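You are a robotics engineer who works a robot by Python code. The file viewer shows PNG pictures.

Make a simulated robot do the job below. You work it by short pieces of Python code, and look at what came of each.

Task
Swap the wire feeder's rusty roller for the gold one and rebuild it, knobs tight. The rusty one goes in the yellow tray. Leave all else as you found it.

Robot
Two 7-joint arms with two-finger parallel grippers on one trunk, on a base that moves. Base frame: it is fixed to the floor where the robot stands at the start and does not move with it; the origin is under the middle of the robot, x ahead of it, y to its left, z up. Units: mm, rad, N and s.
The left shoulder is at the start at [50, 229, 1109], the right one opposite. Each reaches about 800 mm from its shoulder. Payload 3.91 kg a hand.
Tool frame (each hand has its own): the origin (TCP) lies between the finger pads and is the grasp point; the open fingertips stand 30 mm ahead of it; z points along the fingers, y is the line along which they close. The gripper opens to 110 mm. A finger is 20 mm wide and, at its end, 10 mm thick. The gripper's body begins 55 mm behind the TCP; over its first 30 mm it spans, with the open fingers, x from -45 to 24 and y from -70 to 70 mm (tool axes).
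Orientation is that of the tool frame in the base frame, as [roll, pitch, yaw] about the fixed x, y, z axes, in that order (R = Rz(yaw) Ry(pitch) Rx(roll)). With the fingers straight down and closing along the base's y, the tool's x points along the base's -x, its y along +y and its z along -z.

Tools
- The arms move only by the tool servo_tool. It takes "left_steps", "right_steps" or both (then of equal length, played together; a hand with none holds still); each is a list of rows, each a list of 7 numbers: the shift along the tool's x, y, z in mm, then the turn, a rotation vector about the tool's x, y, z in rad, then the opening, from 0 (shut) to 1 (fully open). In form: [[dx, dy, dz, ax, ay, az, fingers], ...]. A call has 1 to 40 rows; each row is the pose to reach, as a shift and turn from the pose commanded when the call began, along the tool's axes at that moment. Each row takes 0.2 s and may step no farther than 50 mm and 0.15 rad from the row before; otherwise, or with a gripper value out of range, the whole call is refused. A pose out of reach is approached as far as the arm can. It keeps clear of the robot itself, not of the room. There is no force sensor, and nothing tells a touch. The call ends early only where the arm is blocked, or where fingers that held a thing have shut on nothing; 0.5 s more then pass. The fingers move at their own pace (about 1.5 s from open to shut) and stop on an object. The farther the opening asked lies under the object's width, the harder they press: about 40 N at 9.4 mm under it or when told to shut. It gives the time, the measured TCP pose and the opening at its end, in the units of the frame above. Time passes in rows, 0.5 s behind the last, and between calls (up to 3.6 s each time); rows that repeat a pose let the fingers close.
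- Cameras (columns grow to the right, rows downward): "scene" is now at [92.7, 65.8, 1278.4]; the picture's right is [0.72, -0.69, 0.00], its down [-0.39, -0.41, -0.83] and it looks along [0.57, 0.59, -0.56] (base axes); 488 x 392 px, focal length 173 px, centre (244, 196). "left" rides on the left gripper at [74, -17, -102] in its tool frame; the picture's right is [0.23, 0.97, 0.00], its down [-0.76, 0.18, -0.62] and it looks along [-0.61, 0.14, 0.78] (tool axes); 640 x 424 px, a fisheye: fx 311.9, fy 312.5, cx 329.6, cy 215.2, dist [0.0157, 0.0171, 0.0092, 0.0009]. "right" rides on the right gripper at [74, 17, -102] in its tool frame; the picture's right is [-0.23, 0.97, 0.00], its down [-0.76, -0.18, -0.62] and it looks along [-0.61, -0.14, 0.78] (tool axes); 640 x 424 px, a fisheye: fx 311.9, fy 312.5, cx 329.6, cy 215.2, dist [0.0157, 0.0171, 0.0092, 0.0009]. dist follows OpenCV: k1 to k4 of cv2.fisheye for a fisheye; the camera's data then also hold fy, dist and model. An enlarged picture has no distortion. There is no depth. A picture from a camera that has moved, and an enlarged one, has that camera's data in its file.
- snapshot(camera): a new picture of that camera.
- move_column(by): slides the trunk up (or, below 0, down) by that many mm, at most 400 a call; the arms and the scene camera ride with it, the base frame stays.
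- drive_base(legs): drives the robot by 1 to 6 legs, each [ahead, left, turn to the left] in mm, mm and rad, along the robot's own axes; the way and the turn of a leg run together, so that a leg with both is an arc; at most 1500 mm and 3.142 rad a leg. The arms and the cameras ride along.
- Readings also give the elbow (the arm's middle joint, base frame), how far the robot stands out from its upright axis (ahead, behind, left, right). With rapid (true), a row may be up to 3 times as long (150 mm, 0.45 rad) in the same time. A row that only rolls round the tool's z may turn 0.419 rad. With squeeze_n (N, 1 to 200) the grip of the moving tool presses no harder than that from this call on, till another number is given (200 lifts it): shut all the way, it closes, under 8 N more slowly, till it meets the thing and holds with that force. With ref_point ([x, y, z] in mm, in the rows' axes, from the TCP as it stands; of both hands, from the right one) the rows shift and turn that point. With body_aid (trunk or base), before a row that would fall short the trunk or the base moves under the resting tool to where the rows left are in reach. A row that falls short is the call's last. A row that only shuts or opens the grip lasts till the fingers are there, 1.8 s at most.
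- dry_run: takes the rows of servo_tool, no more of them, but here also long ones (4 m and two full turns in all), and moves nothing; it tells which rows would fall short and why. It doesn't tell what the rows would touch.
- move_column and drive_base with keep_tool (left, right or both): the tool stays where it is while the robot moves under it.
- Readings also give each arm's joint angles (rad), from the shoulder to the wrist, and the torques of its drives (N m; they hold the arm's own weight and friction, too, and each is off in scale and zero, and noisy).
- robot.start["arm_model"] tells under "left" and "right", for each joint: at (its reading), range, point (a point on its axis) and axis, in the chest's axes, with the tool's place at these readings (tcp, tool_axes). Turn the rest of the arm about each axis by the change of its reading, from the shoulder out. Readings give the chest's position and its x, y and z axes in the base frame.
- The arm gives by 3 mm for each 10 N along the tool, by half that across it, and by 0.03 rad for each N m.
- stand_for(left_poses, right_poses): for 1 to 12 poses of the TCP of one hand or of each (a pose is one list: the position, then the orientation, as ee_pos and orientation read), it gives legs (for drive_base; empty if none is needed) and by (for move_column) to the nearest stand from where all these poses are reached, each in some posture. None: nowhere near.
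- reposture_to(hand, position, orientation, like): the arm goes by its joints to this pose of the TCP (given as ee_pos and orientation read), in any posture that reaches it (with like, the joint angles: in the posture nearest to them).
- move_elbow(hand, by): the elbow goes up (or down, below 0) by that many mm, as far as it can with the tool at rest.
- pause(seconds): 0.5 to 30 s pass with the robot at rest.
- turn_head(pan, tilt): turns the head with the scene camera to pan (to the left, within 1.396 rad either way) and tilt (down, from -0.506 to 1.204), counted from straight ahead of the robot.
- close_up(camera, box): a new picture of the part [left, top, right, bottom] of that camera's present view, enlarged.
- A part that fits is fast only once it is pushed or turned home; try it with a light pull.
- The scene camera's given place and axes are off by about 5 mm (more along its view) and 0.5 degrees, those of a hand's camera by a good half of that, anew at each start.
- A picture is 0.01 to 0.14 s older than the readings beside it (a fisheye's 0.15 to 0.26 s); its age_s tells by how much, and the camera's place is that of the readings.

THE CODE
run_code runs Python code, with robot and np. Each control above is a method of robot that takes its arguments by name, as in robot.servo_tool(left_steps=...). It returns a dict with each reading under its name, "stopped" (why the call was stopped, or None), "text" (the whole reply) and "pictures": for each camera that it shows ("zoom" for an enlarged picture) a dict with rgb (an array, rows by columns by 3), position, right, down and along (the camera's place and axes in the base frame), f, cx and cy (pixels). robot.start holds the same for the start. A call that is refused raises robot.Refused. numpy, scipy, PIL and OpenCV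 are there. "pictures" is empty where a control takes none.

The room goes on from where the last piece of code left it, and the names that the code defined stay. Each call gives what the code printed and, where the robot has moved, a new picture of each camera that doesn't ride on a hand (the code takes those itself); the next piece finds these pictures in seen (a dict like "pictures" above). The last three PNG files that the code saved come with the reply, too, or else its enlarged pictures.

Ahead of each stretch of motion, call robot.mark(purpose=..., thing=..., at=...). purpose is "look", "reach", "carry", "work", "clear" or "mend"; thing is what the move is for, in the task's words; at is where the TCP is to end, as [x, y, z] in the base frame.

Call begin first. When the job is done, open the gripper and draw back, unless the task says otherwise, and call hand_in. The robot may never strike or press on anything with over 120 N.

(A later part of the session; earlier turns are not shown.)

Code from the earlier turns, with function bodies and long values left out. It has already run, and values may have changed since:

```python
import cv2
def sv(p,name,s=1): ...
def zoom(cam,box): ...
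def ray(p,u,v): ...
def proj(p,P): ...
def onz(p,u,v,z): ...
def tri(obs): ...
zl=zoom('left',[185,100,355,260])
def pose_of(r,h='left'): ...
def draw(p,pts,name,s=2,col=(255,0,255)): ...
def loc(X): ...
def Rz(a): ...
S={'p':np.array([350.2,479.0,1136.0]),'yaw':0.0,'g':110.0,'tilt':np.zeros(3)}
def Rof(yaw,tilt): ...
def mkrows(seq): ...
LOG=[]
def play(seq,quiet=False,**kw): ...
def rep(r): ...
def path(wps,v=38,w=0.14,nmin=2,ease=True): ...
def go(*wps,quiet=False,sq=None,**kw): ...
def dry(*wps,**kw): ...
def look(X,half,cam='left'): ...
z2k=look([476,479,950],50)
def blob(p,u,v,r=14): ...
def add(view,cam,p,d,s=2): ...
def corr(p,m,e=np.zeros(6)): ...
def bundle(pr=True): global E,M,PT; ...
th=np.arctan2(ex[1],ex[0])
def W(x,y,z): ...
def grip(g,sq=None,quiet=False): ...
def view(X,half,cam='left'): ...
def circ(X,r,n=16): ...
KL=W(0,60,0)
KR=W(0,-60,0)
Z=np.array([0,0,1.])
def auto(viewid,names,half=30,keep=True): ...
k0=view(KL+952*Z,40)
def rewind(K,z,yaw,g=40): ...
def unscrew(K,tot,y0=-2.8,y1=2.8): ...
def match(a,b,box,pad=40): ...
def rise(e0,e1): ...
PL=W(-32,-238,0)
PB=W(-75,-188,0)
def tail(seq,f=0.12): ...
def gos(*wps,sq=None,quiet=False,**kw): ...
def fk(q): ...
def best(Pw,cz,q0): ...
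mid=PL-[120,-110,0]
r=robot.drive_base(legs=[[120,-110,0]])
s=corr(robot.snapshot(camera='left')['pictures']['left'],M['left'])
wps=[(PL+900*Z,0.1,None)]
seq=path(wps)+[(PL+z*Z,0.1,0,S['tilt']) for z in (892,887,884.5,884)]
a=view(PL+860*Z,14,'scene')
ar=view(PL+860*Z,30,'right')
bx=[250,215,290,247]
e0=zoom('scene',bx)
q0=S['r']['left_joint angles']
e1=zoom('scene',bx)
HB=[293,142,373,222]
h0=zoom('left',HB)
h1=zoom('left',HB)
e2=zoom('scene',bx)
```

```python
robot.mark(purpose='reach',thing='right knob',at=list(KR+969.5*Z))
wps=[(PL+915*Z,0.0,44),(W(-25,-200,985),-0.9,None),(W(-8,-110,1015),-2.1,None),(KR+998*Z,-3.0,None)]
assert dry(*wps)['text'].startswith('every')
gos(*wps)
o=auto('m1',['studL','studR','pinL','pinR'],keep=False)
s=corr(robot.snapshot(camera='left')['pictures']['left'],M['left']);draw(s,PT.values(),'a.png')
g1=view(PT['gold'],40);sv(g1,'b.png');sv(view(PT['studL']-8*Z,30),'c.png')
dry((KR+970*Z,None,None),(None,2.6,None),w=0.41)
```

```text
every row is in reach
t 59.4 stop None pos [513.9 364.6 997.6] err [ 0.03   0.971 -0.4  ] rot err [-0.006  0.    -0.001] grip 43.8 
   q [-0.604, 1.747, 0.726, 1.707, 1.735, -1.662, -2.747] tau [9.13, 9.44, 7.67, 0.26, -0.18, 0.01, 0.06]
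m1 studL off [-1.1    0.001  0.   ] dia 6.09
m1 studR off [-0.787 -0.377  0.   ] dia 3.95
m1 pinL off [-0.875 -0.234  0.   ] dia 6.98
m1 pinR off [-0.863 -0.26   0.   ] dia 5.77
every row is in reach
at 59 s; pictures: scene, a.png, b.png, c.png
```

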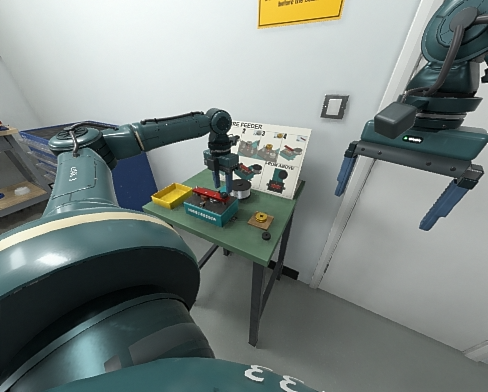

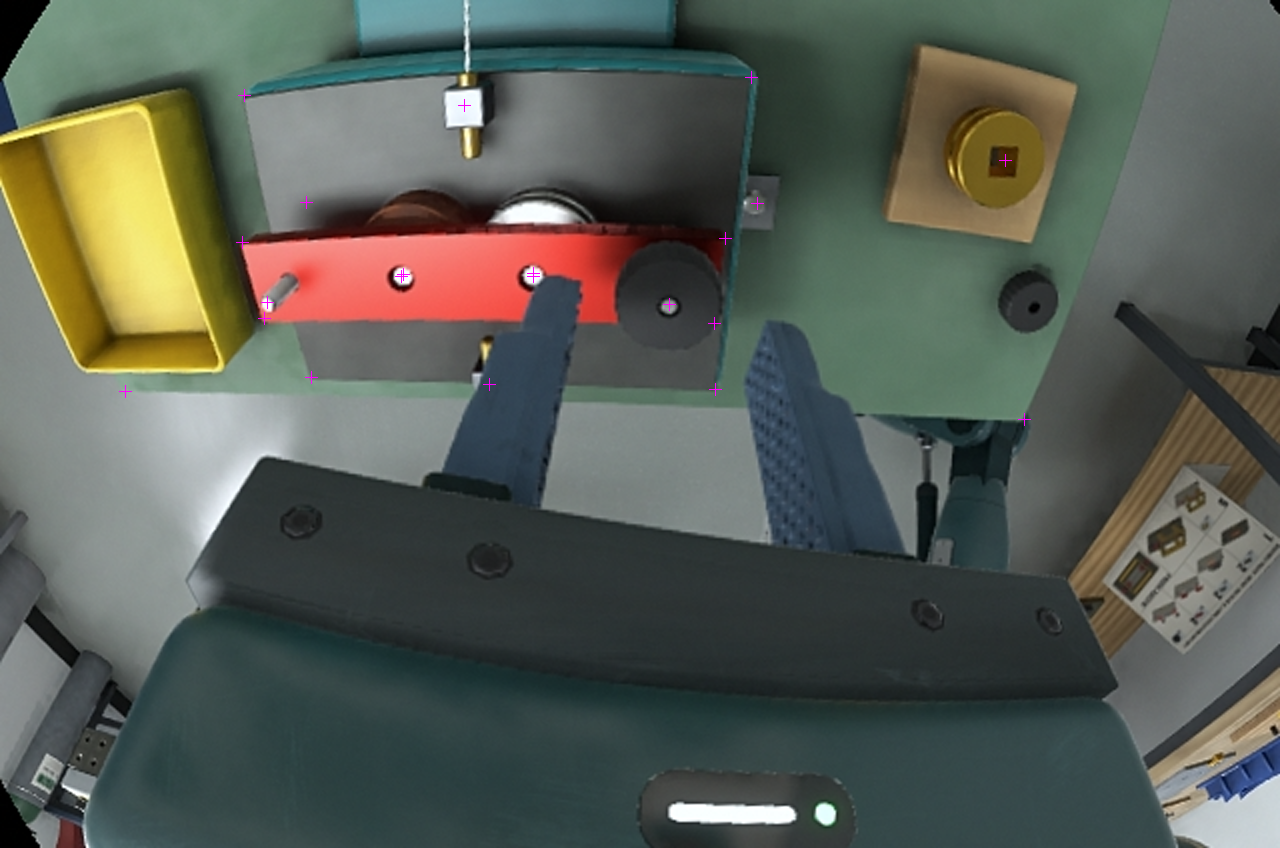

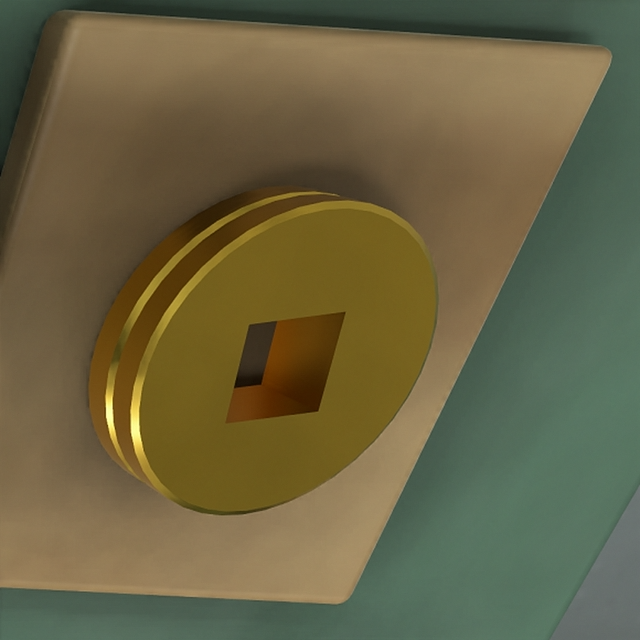

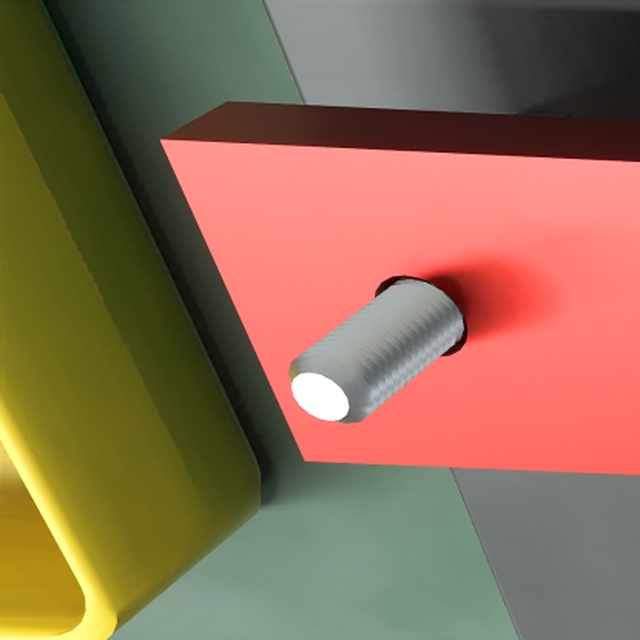

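```python
a_=np.array([-0.607,0.1415,0.782]);a_/=np.linalg.norm(a_);r_=np.array([0.227,0.974,0.0]);r_-=a_*(r_@a_);r_/=np.linalg.norm(r_);d_=np.cross(a_,r_)
A0=np.array([r_,d_,a_]).T;c0=np.array([73.8,-17.1,-102.2])
def intool(p):
    q=dict(p);q['position']=c0;q['right'],q['down'],q['along']=A0.T
    return corr(q,M['left'])
def atcmd(p):
    q=intool(p);Rc=Rof(S['yaw'],S['tilt'])
    for k in ('right','down','along'): q[k]=Rc@q[k]
    q['position']=S['p']+Rc@q['position'];return q
def offs(o):
    for n,(z,b) in o.items(): print(n,'vs cmd',onz(atcmd(z),b[0],b[1],PT[n][2])-PT[n])
offs(o)
for n,z,u in (('k0',k0,(355,339.5)),('h0',h0,(322,328))): print(n,onz(intool(z),*u,17.6))
gq=[(250,324),(345,312),(319,411),(226,423)]
G=np.array([onz(g1,*u,875.2) for u in gq]);print(G,G.mean(0))
for i in range(4):
    d=G[(i+1)%4]-G[i];print(np.linalg.norm(d),np.degrees(np.arctan2(d[1],d[0]))%90)
```

```text
studL vs cmd [-0.604 -0.928  0.   ]
studR vs cmd [-0.083 -1.375  0.   ]
pinL vs cmd [-0.272 -1.203  0.   ]
pinR vs cmd [-0.205 -1.252  0.   ]
k0 [-0.664  0.441 17.6  ]
h0 [-0.404  0.317 17.6  ]
[[591.981 259.185 875.2  ]
 [597.871 248.132 875.2  ]
 [586.84  241.904 875.2  ]
 [580.775 253.095 875.2  ]] [589.367 250.579 875.2  ]
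12.524623887724175 28.053316732086394
12.667593228785416 29.447787439047204
12.729219511657274 28.456046589430414
12.753738082617241 28.520510016266808
at 59 s; pictures: none, as the robot has not moved
```

```python
c0=c0+np.array([0,-0.35,0]);S['p']=S['p']+np.array([-0.4,1.0,0])
gos((KR+969.5*Z,None,None),v=15)
offs(auto('m2',['studR'],keep=False))
grip(0);k1=zoom('left',HB)
robot.mark(purpose='work',thing='right knob',at=list(KR+976*Z))
go((KR+969.7*Z,-2.0,None),(KR+971.2*Z,2.6,None),w=0.41);turnR=5.6
k2=zoom('left',HB);sv(np.hstack([k1['rgb'],k2['rgb']]),'a.png');kR0=k1
```

```text
t 60.5 stop None pos [513.  362.2 970.9] err [-0.87  -1.429  1.4  ] rot err [-0.006 -0.002  0.004] grip 43.8 
   q [-0.642, 1.735, 0.691, 1.73, 1.712, -1.59, -2.738] tau [8.44, 9.65, 7.6, -0.02, -0.12, 0.2, -0.04]
m2 studR off [-0.793 -1.142  0.   ] dia 3.98
studR vs cmd [-0.506  0.198  0.   ]
t 61.2 stop None pos [513.9 363.9 969.7] err [0.03  0.271 0.2  ] rot err [-0.004 -0.002  0.004] grip 27.2 
   q [-0.642, 1.735, 0.691, 1.728, 1.71, -1.59, -2.738] tau [8.59, 9.39, 7.64, 0.9, 0.22, 0.2, 0.01]
t 64.8 stop None pos [513.5 362.8 971.7] err [-0.37  -0.829  0.5  ] rot err [-0.005  0.004  0.003] grip 27.2 
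   q [-0.553, 1.761, 0.581, 1.726, 1.738, -1.567, 2.857] tau [9.04, 10.88, 7.62, -0.89, -0.51, 0.45, 0.06]
at 65 s; pictures: scene, a.png
```

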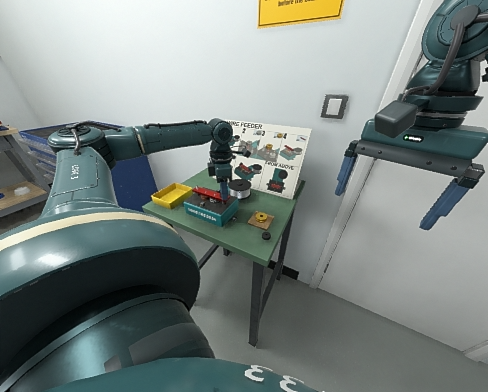

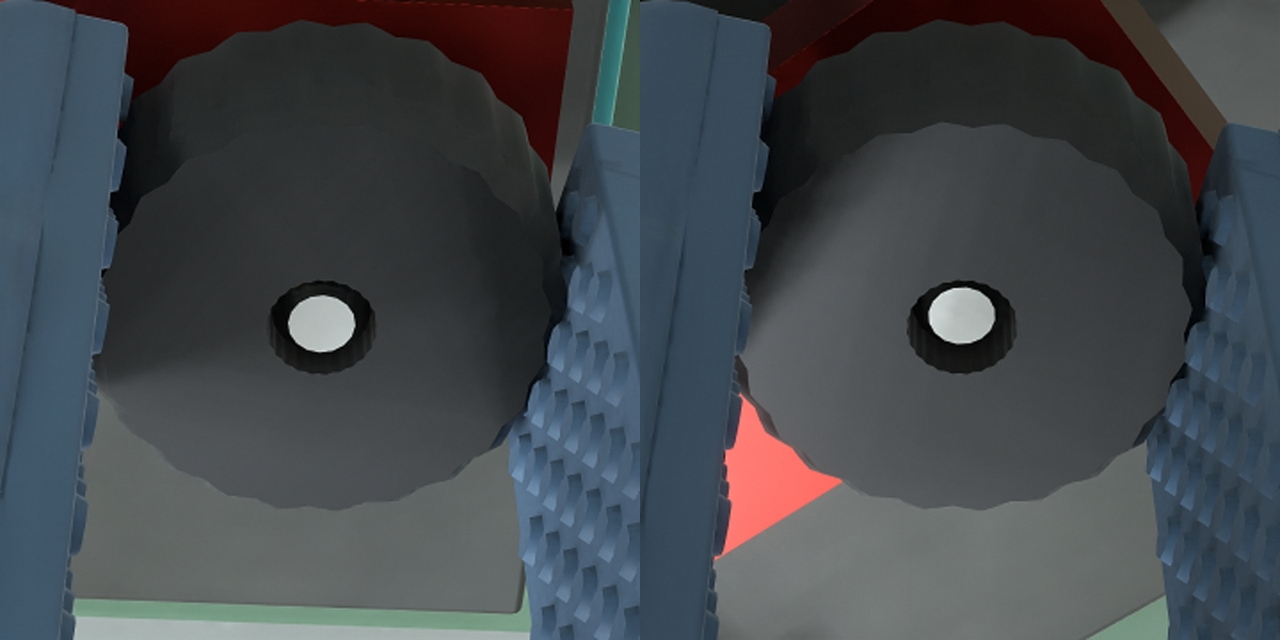

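```python
ks=[]
for i in range(4):
    z=969.5+turnR/(2*np.pi)
    rewind(KR,z,-3.05);grip(0,quiet=True)
    go((KR+(z+0.9+(2 if i>=2 else 0.5))*Z,2.55,None),w=0.41);turnR+=5.6
    ks.append(zoom('left',HB)['rgb'][200:450,200:450])
sv(np.hstack(ks),'a.png',1.3)
```

```text
t 68.8 stop None pos [513.1 364.7 969.9] err [-0.77   1.071 -0.491] rot err [ 0.001  0.001 -0.009] grip 39.9 
   q [-0.611, 1.744, 0.654, 1.73, 1.716, -1.585, -2.796] tau [8.69, 10.32, 7.57, -0.02, -0.02, 0.13, 0.0]
t 73.0 stop None pos [514.  362.6 971.1] err [ 0.13  -1.029 -0.691] rot err [-0.004 -0.005  0.004] grip 27.2 
   q [-0.541, 1.754, 0.572, 1.733, 1.731, -1.564, 2.813] tau [9.94, 11.11, 8.03, -0.84, -0.54, 0.26, 0.06]
t 76.9 stop None pos [513.  364.2 971.2] err [-0.87   0.571 -0.083] rot err [ 0.     0.003 -0.001] grip 40.3 
   q [-0.616, 1.742, 0.663, 1.73, 1.712, -1.59, -2.791] tau [9.2, 9.64, 7.58, 0.43, -0.15, 0.02, 0.0]
t 80.8 stop None pos [513.3 362.5 971.5] err [-0.57  -1.129 -1.183] rot err [-0.005 -0.     0.005] grip 27.2 
   q [-0.559, 1.751, 0.597, 1.731, 1.73, -1.574, 2.812] tau [10.13, 11.04, 8.17, -0.87, -0.64, 0.3, 0.05]
t 84.6 stop None pos [513.7 362.1 973.2] err [-0.17  -1.529  1.026] rot err [-0.005  0.001 -0.006] grip 40.4 
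   q [-0.62, 1.744, 0.672, 1.726, 1.719, -1.592, -2.794] tau [8.1, 10.03, 7.3, 0.05, -0.05, 0.1, -0.05]
t 88.8 stop None pos [512.7 363.1 973.9] err [-1.17  -0.529 -1.174] rot err [-0.002 -0.001 -0.001] grip 27.1 
   q [-0.527, 1.763, 0.559, 1.73, 1.742, -1.567, 2.805] tau [10.91, 11.54, 9.31, -0.87, -0.83, 0.55, 0.06]
t 92.7 stop None pos [512.3 363.4 973.4] err [-1.57  -0.229  0.335] rot err [-0.003 -0.002 -0.002] grip 39.7 
   q [-0.639, 1.731, 0.703, 1.731, 1.709, -1.604, -2.791] tau [8.99, 9.26, 7.9, 0.55, -0.1, 0.08, 0.07]
t 97.2 stop None pos [513.9 362.9 974.4] err [ 0.03  -0.729 -1.565] rot err [-0.002 -0.004  0.003] grip 27.2 
   q [-0.562, 1.751, 0.614, 1.73, 1.728, -1.587, 2.81] tau [9.02, 10.22, 7.99, 0.49, -0.17, 0.38, 0.02]
at 97 s; pictures: scene, a.png
```

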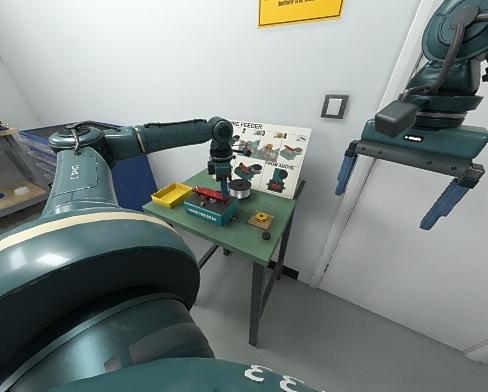

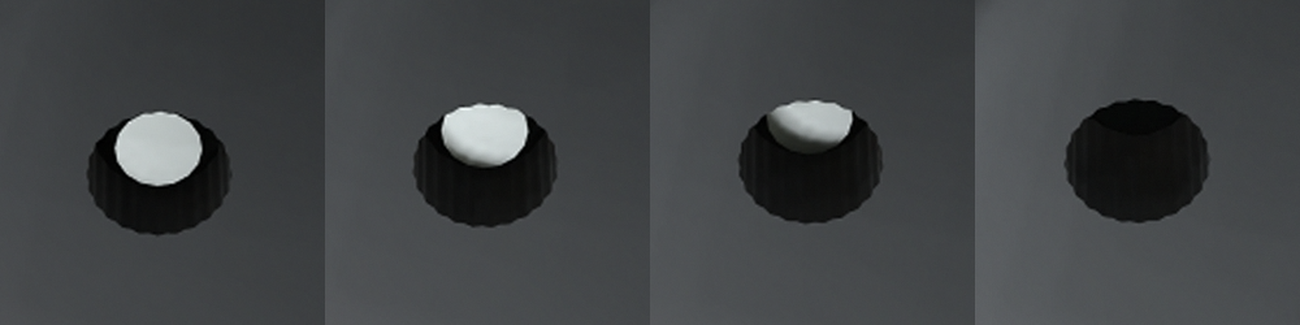

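```python
PR=W(-34,-135,0);YB=th+np.pi/2
robot.mark(purpose='carry',thing='right knob',at=list(PR+882*Z))
r=go((KR+981*Z,None,None),v=4)
assert r['left_ee_pos'][2]>978.3 and r['left_grip_width']>24
def chain(*parts):
    S0=dict(S);seq=[]
    for wps,kw in parts:
        q=path(wps,**kw);seq+=q;S.update(p=q[-1][0],yaw=q[-1][1],g=q[-1][2],tilt=q[-1][3])
    S.update(S0);return seq
def run(seq,**kw):
    t=robot.dry_run(left_steps=mkrows(seq))['text'];assert t.startswith('every'),t
    return play(seq,**kw)
seq=chain(([(KR+998*Z,None,None)],dict(v=9,ease=False)),
 ([(W(-6,-75,1005),2.45,None),(W(-30,-128,992),2.2,None),(PR+960*Z,2.05,None),(PR+895*Z,YB,None)],dict()),
 ([(PR+881.7*Z,None,None)],dict(v=6)))
run(seq)
h0=zoom('left',HB);sv(np.hstack([h0['rgb'],cv2.resize(view(PR+870*Z,25,'scene')['rgb'],(797,640))]),'a.png')
```

```text
t 97.8 stop None pos [513.4 362.8 980.3] err [-0.47  -0.829 -0.7  ] rot err [-0.004 -0.003 -0.001] grip 27.2 
   q [-0.552, 1.752, 0.618, 1.726, 1.735, -1.599, 2.806] tau [8.97, 10.57, 7.71, -0.03, -0.03, 0.04, 0.02]
t 100.6 stop None pos [505.5 280.5 883.1] err [ 0.212 -1.231  1.4  ] rot err [-0.001  0.002 -0.003] grip 27.2 
   q [-0.808, 1.861, 0.56, 1.948, 1.665, -1.25, 2.435] tau [7.9, 7.09, 6.25, 0.82, -0.17, 0.37, 0.08]
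at 101 s; pictures: scene, a.png
```

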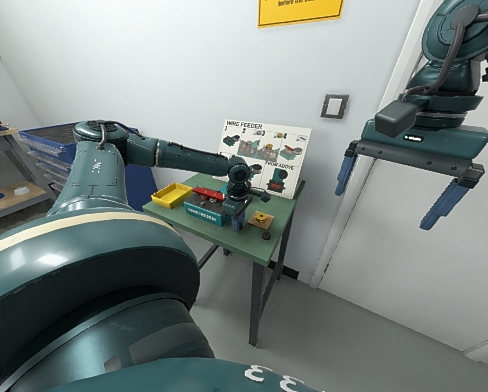

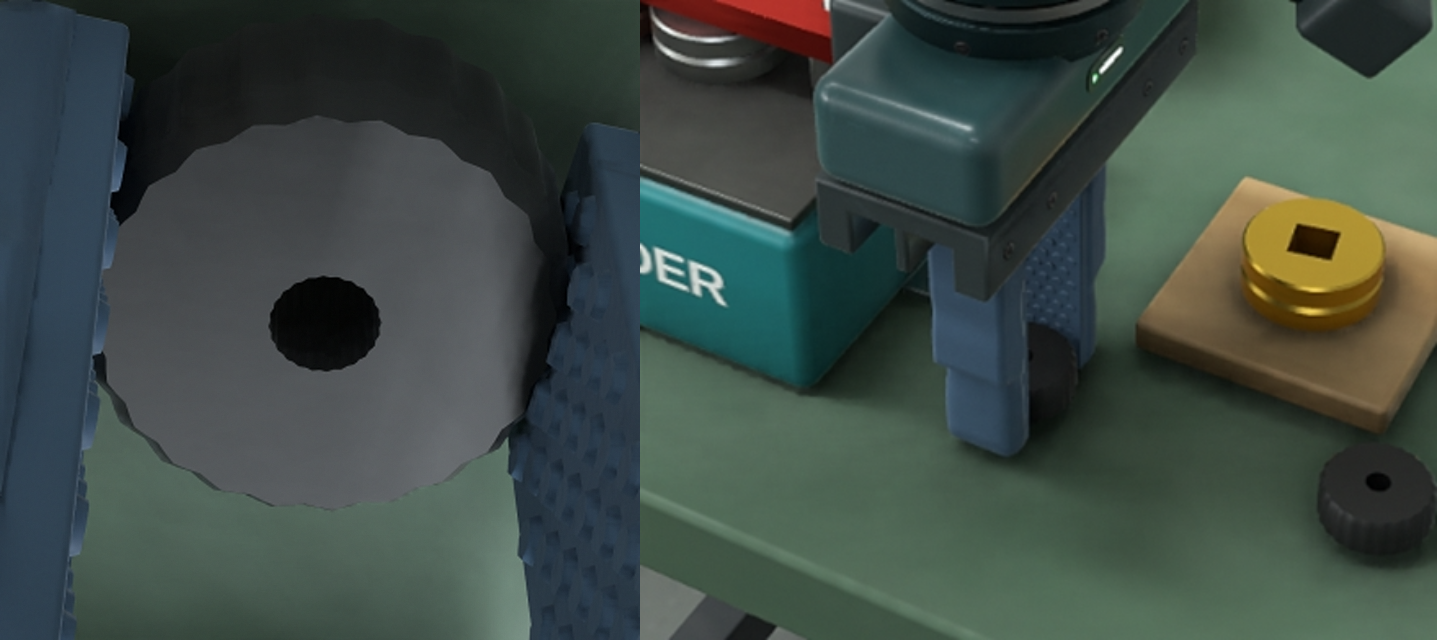

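```python
robot.mark(purpose='clear',thing='right knob',at=list(PR+930*Z))
grip(44,quiet=True)
robot.mark(purpose='reach',thing='red bar',at=list(W(0,0,958)))
run(tail(chain(([(PR+950*Z,None,None),(W(-28,-118,992),None,None),(W(-12,-70,1005),None,None),(W(-2,-15,1002),None,None),(W(0,0,985),None,None)],{}))))
o=auto('m3',['studL','studR','pinL','pinR'],keep=False);offs(o)
def zat(p,u,v,X):
    o_,d=ray(p,u,v);t=(np.array(X)[:2]-o_[:2])@d[:2]/(d[:2]@d[:2]);return o_+t*d
zz=corr(z2k,M['left'],E['l2']);top=onz(zz,247,96,936.2);print('bar bottom',zat(zz,250,62,top))
zz=corr(zl,M['left'],E['l0'])
draw(zz,circ(W(0,20.5,924),20,32)+circ(W(0,20.5,909),20,32),'a.png')
v=view(W(0,0,925),14,'scene');draw(v,circ(W(0,20.5,924),20,32)+circ(W(0,20.5,909),20,32)+[PT['holeL'],PT['holeR']],'b.png')
s=atcmd(robot.snapshot(camera='left')['pictures']['left']);draw(s,PT.values(),'c.png');
```

```text
t 103.6 stop None pos [494.5 419.6 984.7] err [-0.428 -0.961 -0.3  ] rot err [-0.001  0.002 -0.003] grip 44.3 
   q [-0.424, 1.642, 0.569, 1.62, 1.644, -1.71, 1.976] tau [7.49, 11.9, 7.51, 0.27, -0.18, 0.1, -0.03]
m3 studL off [-1.358 -0.035  0.   ] dia 4.01
m3 studR off [-0.936 -0.334  0.   ] dia 5.43
m3 pinL off [-1.05  -0.242  0.   ] dia 5.59
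m3 pinR off [-1.028 -0.32   0.   ] dia 5.9
studL vs cmd [-1.498 -0.63   0.   ]
studR vs cmd [-0.745 -0.265  0.   ]
pinL vs cmd [-1.11  -0.582  0.   ]
pinR vs cmd [-0.969 -0.452  0.   ]
bar bottom [484.357 496.106 927.028]
at 104 s; pictures: scene, a.png, b.png, c.png
```

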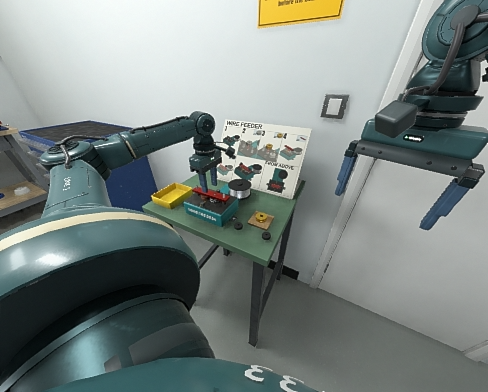

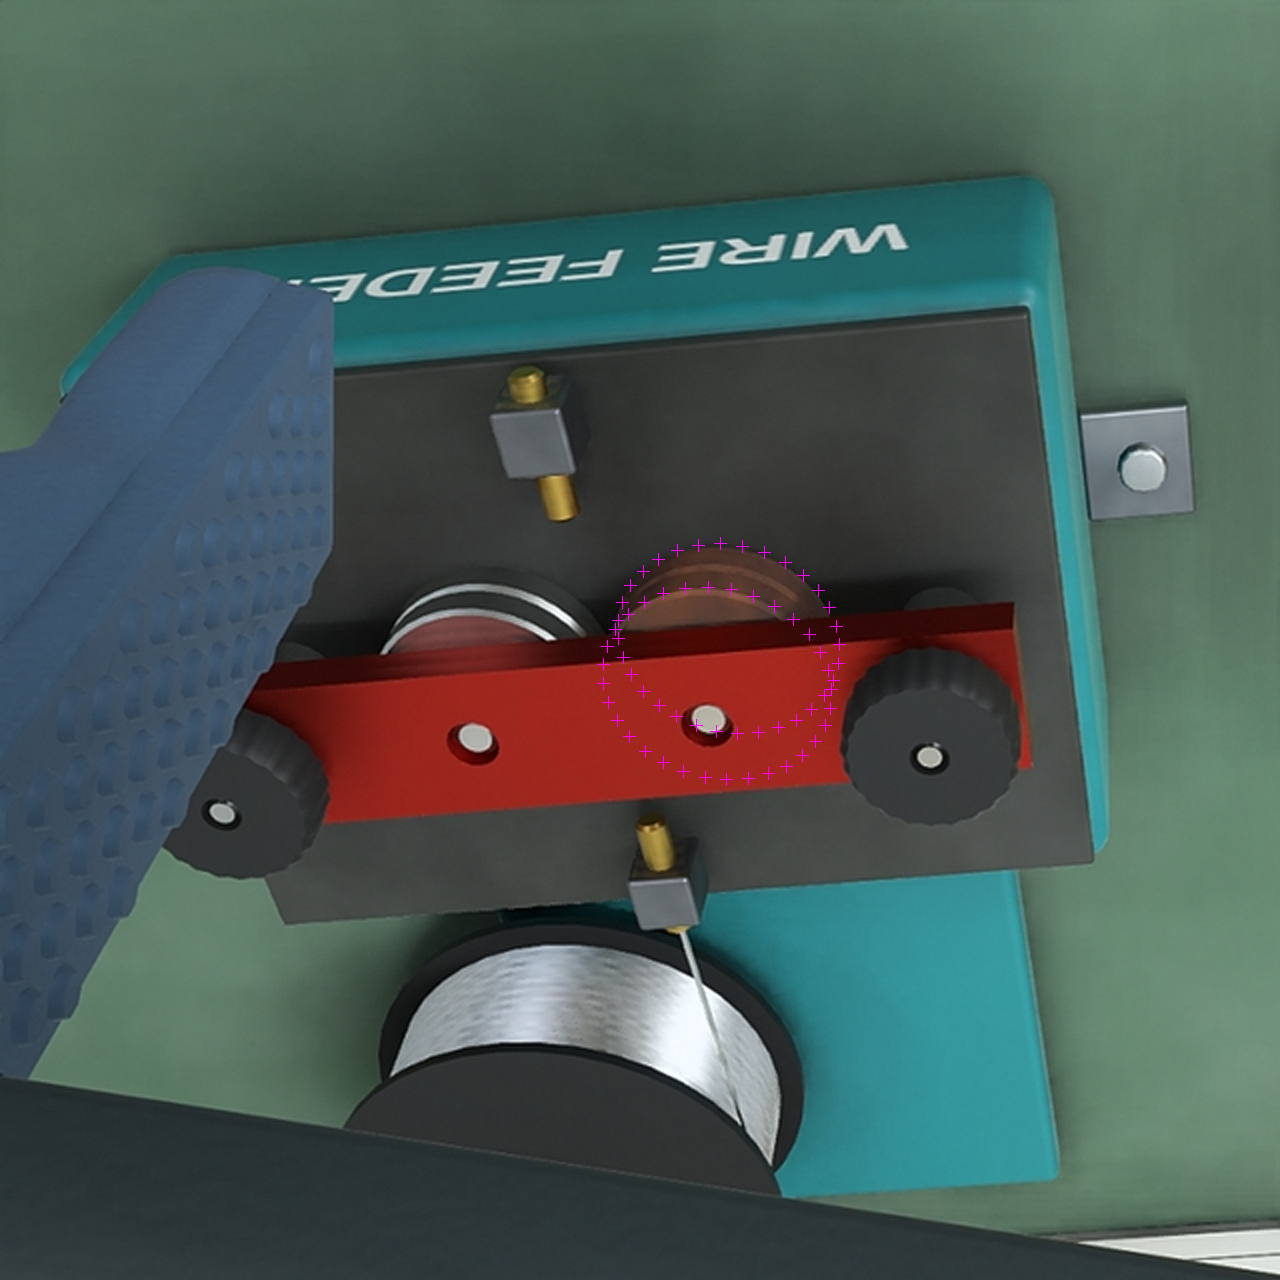

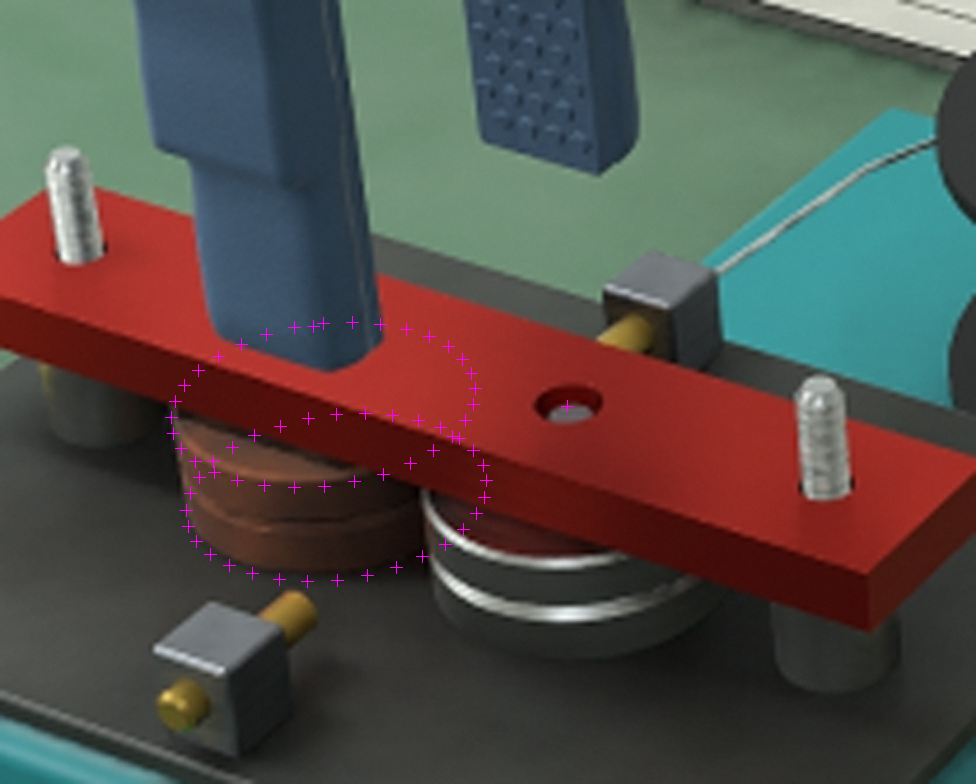

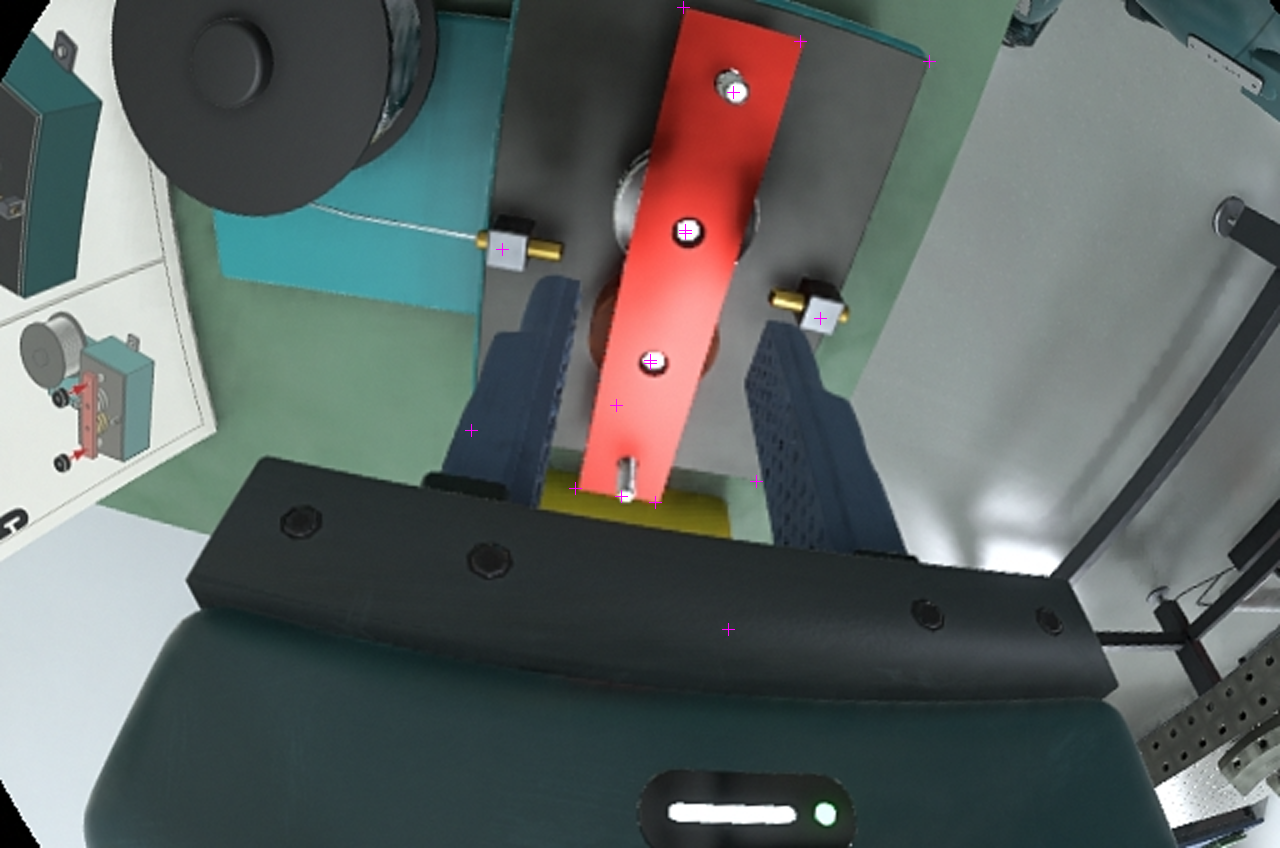

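```python
B0=W(0,0,0)+[-1.0,-0.5,0]
gos((B0+958.2*Z,YB+0.005,42),v=15)
offs(auto('m4',['studL','studR','pinL','pinR'],keep=False,half=22))
grip(0)
ob=auto('m5',['studL','studR','pinL','pinR'],keep=False,half=22);offs(ob)
bar0=robot.snapshot(camera='left')['pictures']['left'];sv(bar0,'a.png',2)
assert 24<S['r']['left_grip_width']<30
robot.mark(purpose='carry',thing='red bar',at=list(PB+880*Z))
r=go((B0+968*Z,None,None),v=5)
assert r['left_ee_pos'][2]>965.5
r=gos((B0+992*Z,None,None),v=7)
bar1=robot.snapshot(camera='left')['pictures']['left'];sv(bar1,'b.png',2)
sv(view(W(0,0,945),25,'scene'),'c.png',2)
```

```text
t 104.5 stop None pos [493.2 418.7 957.9] err [-0.728 -1.361 -0.3  ] rot err [-0.001 -0.001  0.001] grip 41.6 
   q [-0.45, 1.614, 0.534, 1.642, 1.616, -1.651, 1.99] tau [7.72, 11.23, 7.56, 0.91, -0.14, 0.12, 0.0]
m4 studR off [-0.543 -1.148  0.   ] dia 5.23
m4 pinL off [-0.529 -1.361  0.   ] dia 5.55
m4 pinR off [-0.568 -1.278  0.   ] dia 5.72
studR vs cmd [-0.96  -0.364  0.   ]
pinL vs cmd [-0.722 -1.241  0.   ]
pinR vs cmd [-0.896 -0.818  0.   ]
t 105.3 stop None pos [493.2 418.6 957.8] err [-0.728 -1.461 -0.4  ] rot err [-0.001 -0.001  0.001] grip 27.2 
   q [-0.45, 1.614, 0.534, 1.642, 1.616, -1.651, 1.99] tau [7.69, 11.94, 7.64, 0.82, -0.12, 0.09, -0.01]
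m5 studR off [-0.684 -1.093  0.   ] dia 5.29
m5 pinL off [-0.946 -0.436  0.   ] dia 5.59
m5 pinR off [-0.826 -0.808  0.   ] dia 5.77
studR vs cmd [-1.115 -0.214  0.   ]
pinL vs cmd [-1.173 -0.174  0.   ]
pinR vs cmd [-1.178 -0.23   0.   ]
t 106.1 stop None pos [494.  420.  967.5] err [ 0.072 -0.061 -0.5  ] rot err [-0.001 -0.001  0.001] grip 27.2 
   q [-0.436, 1.627, 0.541, 1.634, 1.628, -1.672, 1.986] tau [7.56, 12.79, 7.77, 0.49, -0.09, 0.2, 0.01]
t 107.4 stop None pos [493.2 417.7 991.8] err [-0.728 -2.361 -0.2  ] rot err [-0.001 -0.001  0.001] grip 27.2 
   q [-0.398, 1.644, 0.562, 1.623, 1.649, -1.73, 1.988] tau [7.98, 12.66, 7.85, 0.47, -0.07, 0.08, 0.01]
at 107 s; pictures: scene, a.png, b.png, c.png
```

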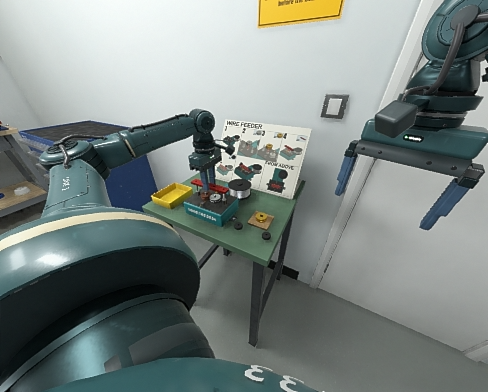

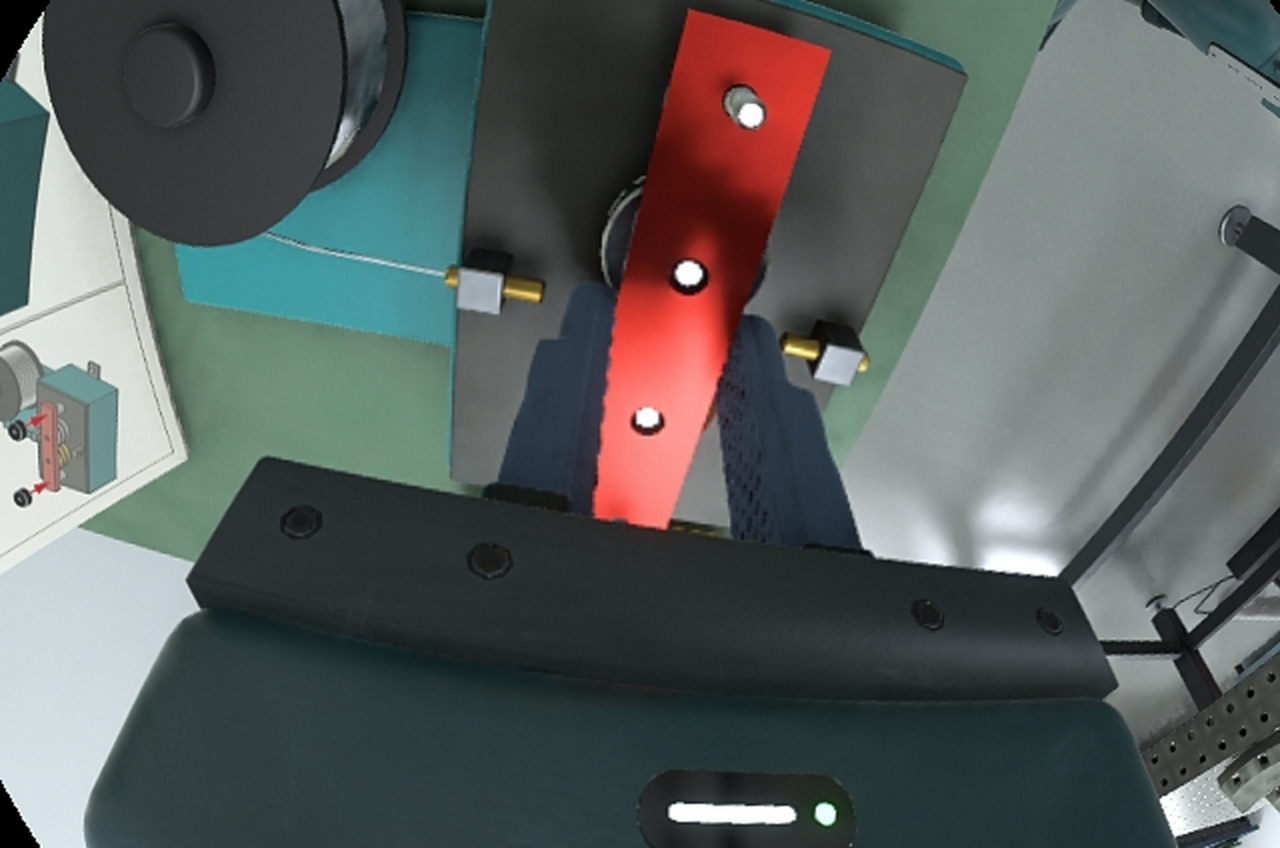

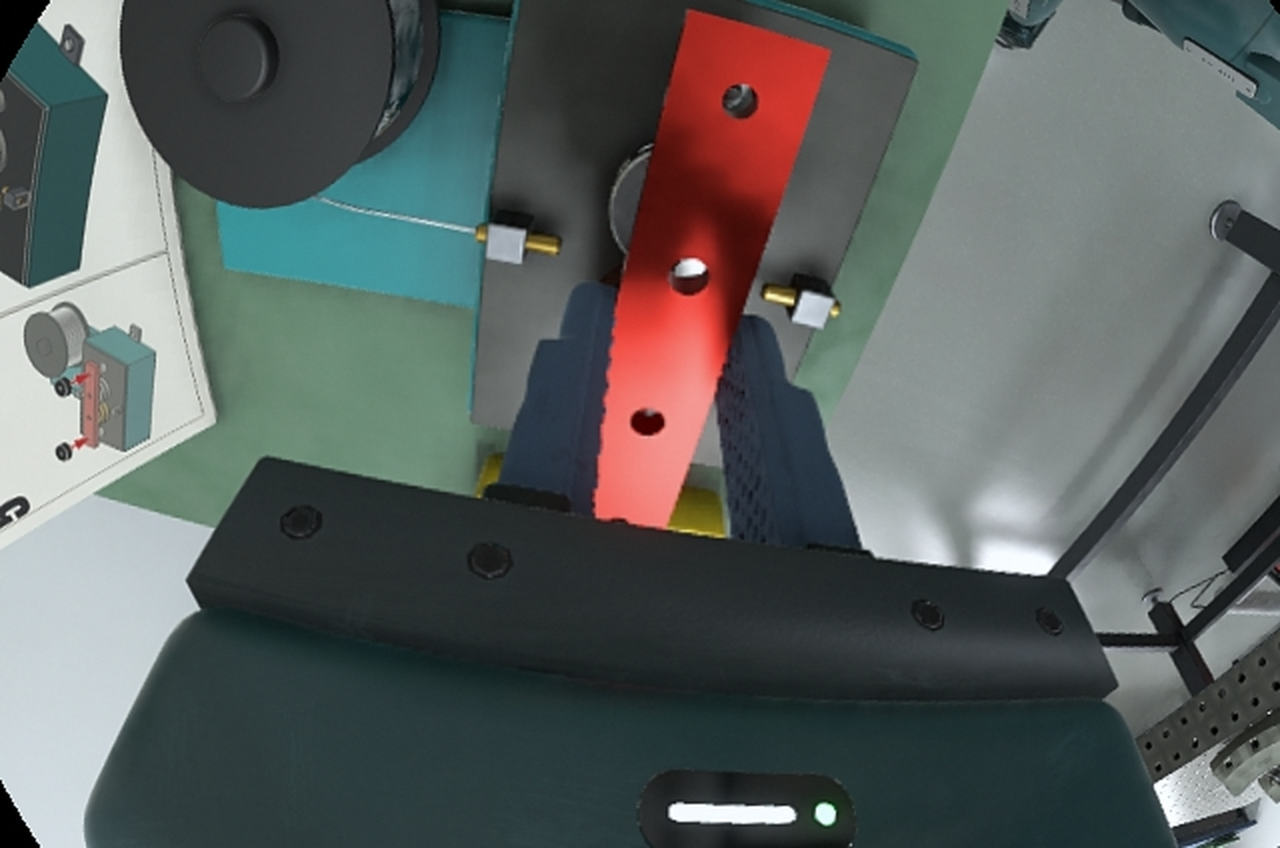

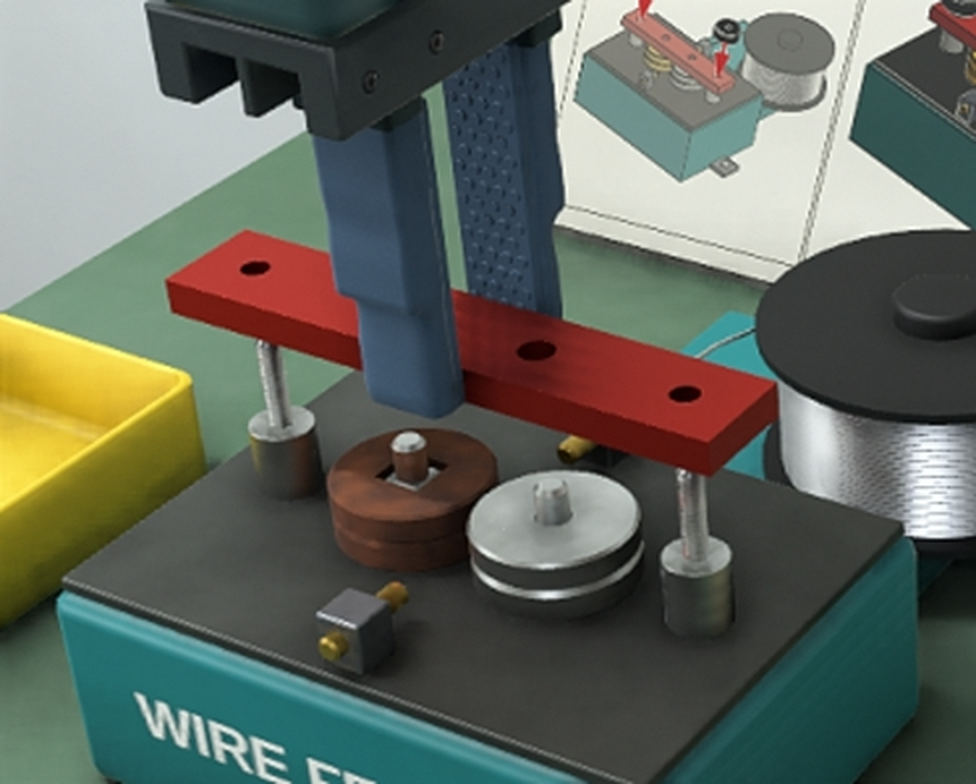

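```python
PB=W(-75,-185,0)
BB=[335,15,405,85];barref=zoom('left',BB)
run(chain(([(W(-12,-15,1002),None,None),(W(-62,-140,992),None,None),(W(-73,-180,950),None,None),(PB+894*Z,None,None)],{}),([(PB+879.9*Z,None,None)],dict(v=6))))
h0=robot.snapshot(camera='left')['pictures']['left']
sv(h0,'a.png',1.5);sv(view(PB+860*Z,30,'scene'),'b.png',2)
```

```text
t 110.4 stop None pos [482.4 220.9 879.4] err [ 0.23  -0.444 -0.5  ] rot err [-0.001 -0.001  0.001] grip 27.2 
   q [-0.833, 1.943, 0.569, 2.121, 1.635, -1.19, 2.676] tau [9.42, 6.31, 6.67, 0.07, -0.04, 0.08, -0.04]
at 110 s; pictures: scene, a.png, b.png
```

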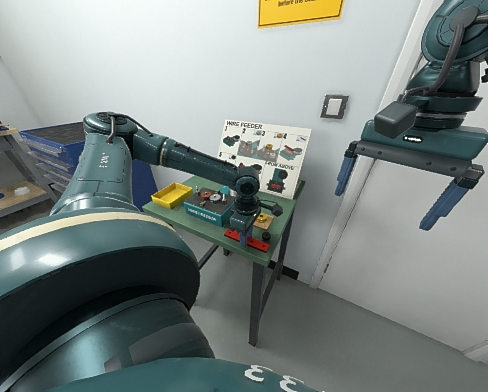

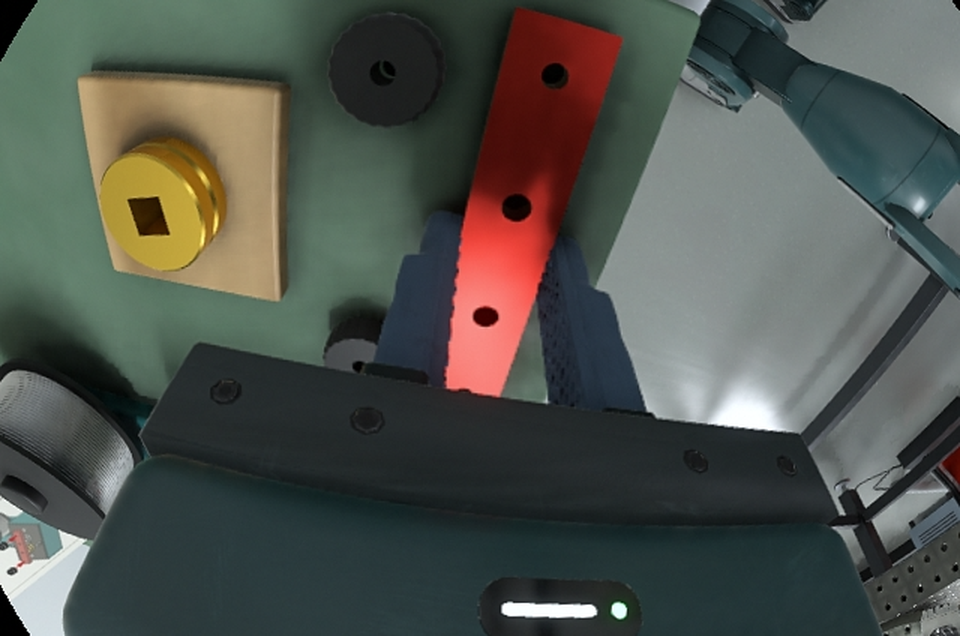

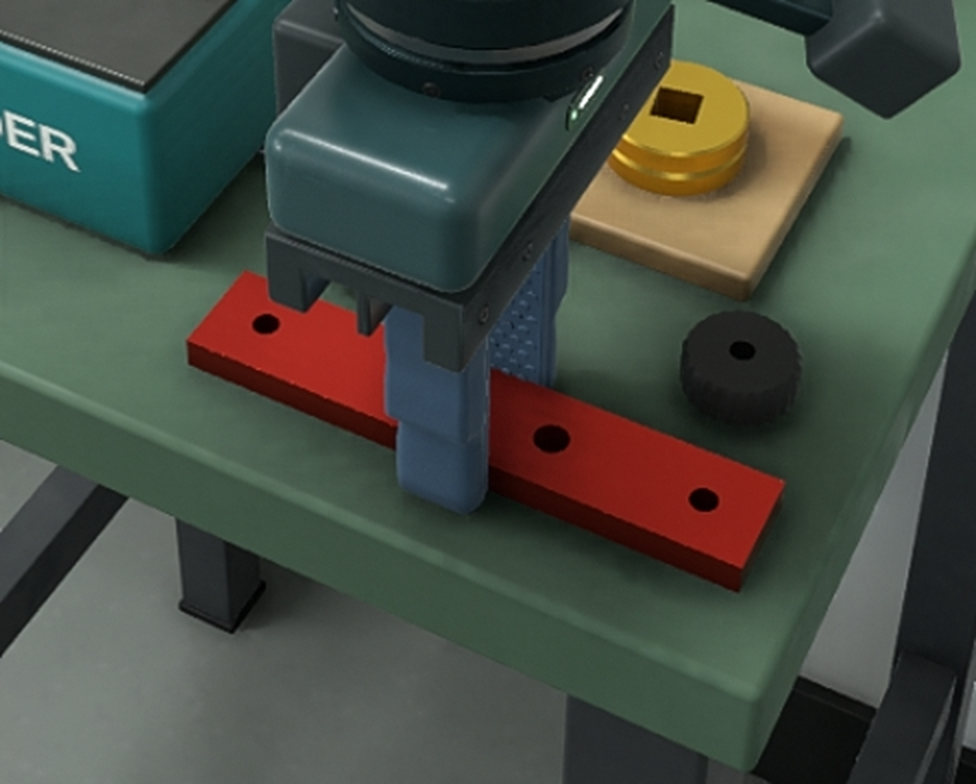

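```python
robot.mark(purpose='clear',thing='red bar',at=list(PB+930*Z))
grip(42)
g2=look(PT['gold'],50);g2c=atcmd(g2);barrel=zoom('left',BB)
kLt=atcmd(look(PL+865*Z,45))
D0=W(0,20.5,0)+[-1.1,-0.4,0]
robot.mark(purpose='reach',thing='rusty roller',at=list(D0+942*Z))
run(tail(chain(([(PB+915*Z,None,None),(W(-66,-165,968),None,52),(W(-35,-80,1003),None,None),(W(-4,5,1000),None,None),(D0+978*Z,None,None)],{}))))
o=auto('m6',['studL','studR','pinL','pinR'],keep=False,half=22);offs(o)
ru=look(D0+925*Z,42);ruc=atcmd(ru)
sv(ru,'a.png',2);sv(g2,'b.png',1.5);sv(np.hstack([barref['rgb'],barrel['rgb']]),'c.png')
```

```text
t 111.0 stop None pos [481.7 221.6 880.9] err [-0.47   0.256  1.   ] rot err [-0.001 -0.001  0.001] grip 42.2 
   q [-0.829, 1.939, 0.567, 2.122, 1.634, -1.194, 2.674] tau [9.42, 5.9, 6.51, 0.77, -0.1, 0.09, 0.04]
t 113.5 stop None pos [487.2 441.  978.4] err [-0.156  1.388  0.4  ] rot err [-0.003 -0.002  0.001] grip 51.4 
   q [-0.408, 1.593, 0.574, 1.583, 1.595, -1.737, 1.92] tau [7.33, 11.98, 7.58, 1.22, -0.18, 0.14, 0.07]
m6 studL off [-1.386 -0.497  0.   ] dia 3.96
m6 pinL off [-1.177 -0.392  0.   ] dia 5.98
m6 pinR off [-1.209 -0.221  0.   ] dia 6.47
studL vs cmd [-0.495 -2.628  0.   ]
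pinL vs cmd [-0.384 -2.255  0.   ]
pinR vs cmd [-0.509 -1.881  0.   ]
at 114 s; pictures: scene, a.png, b.png, c.png
```

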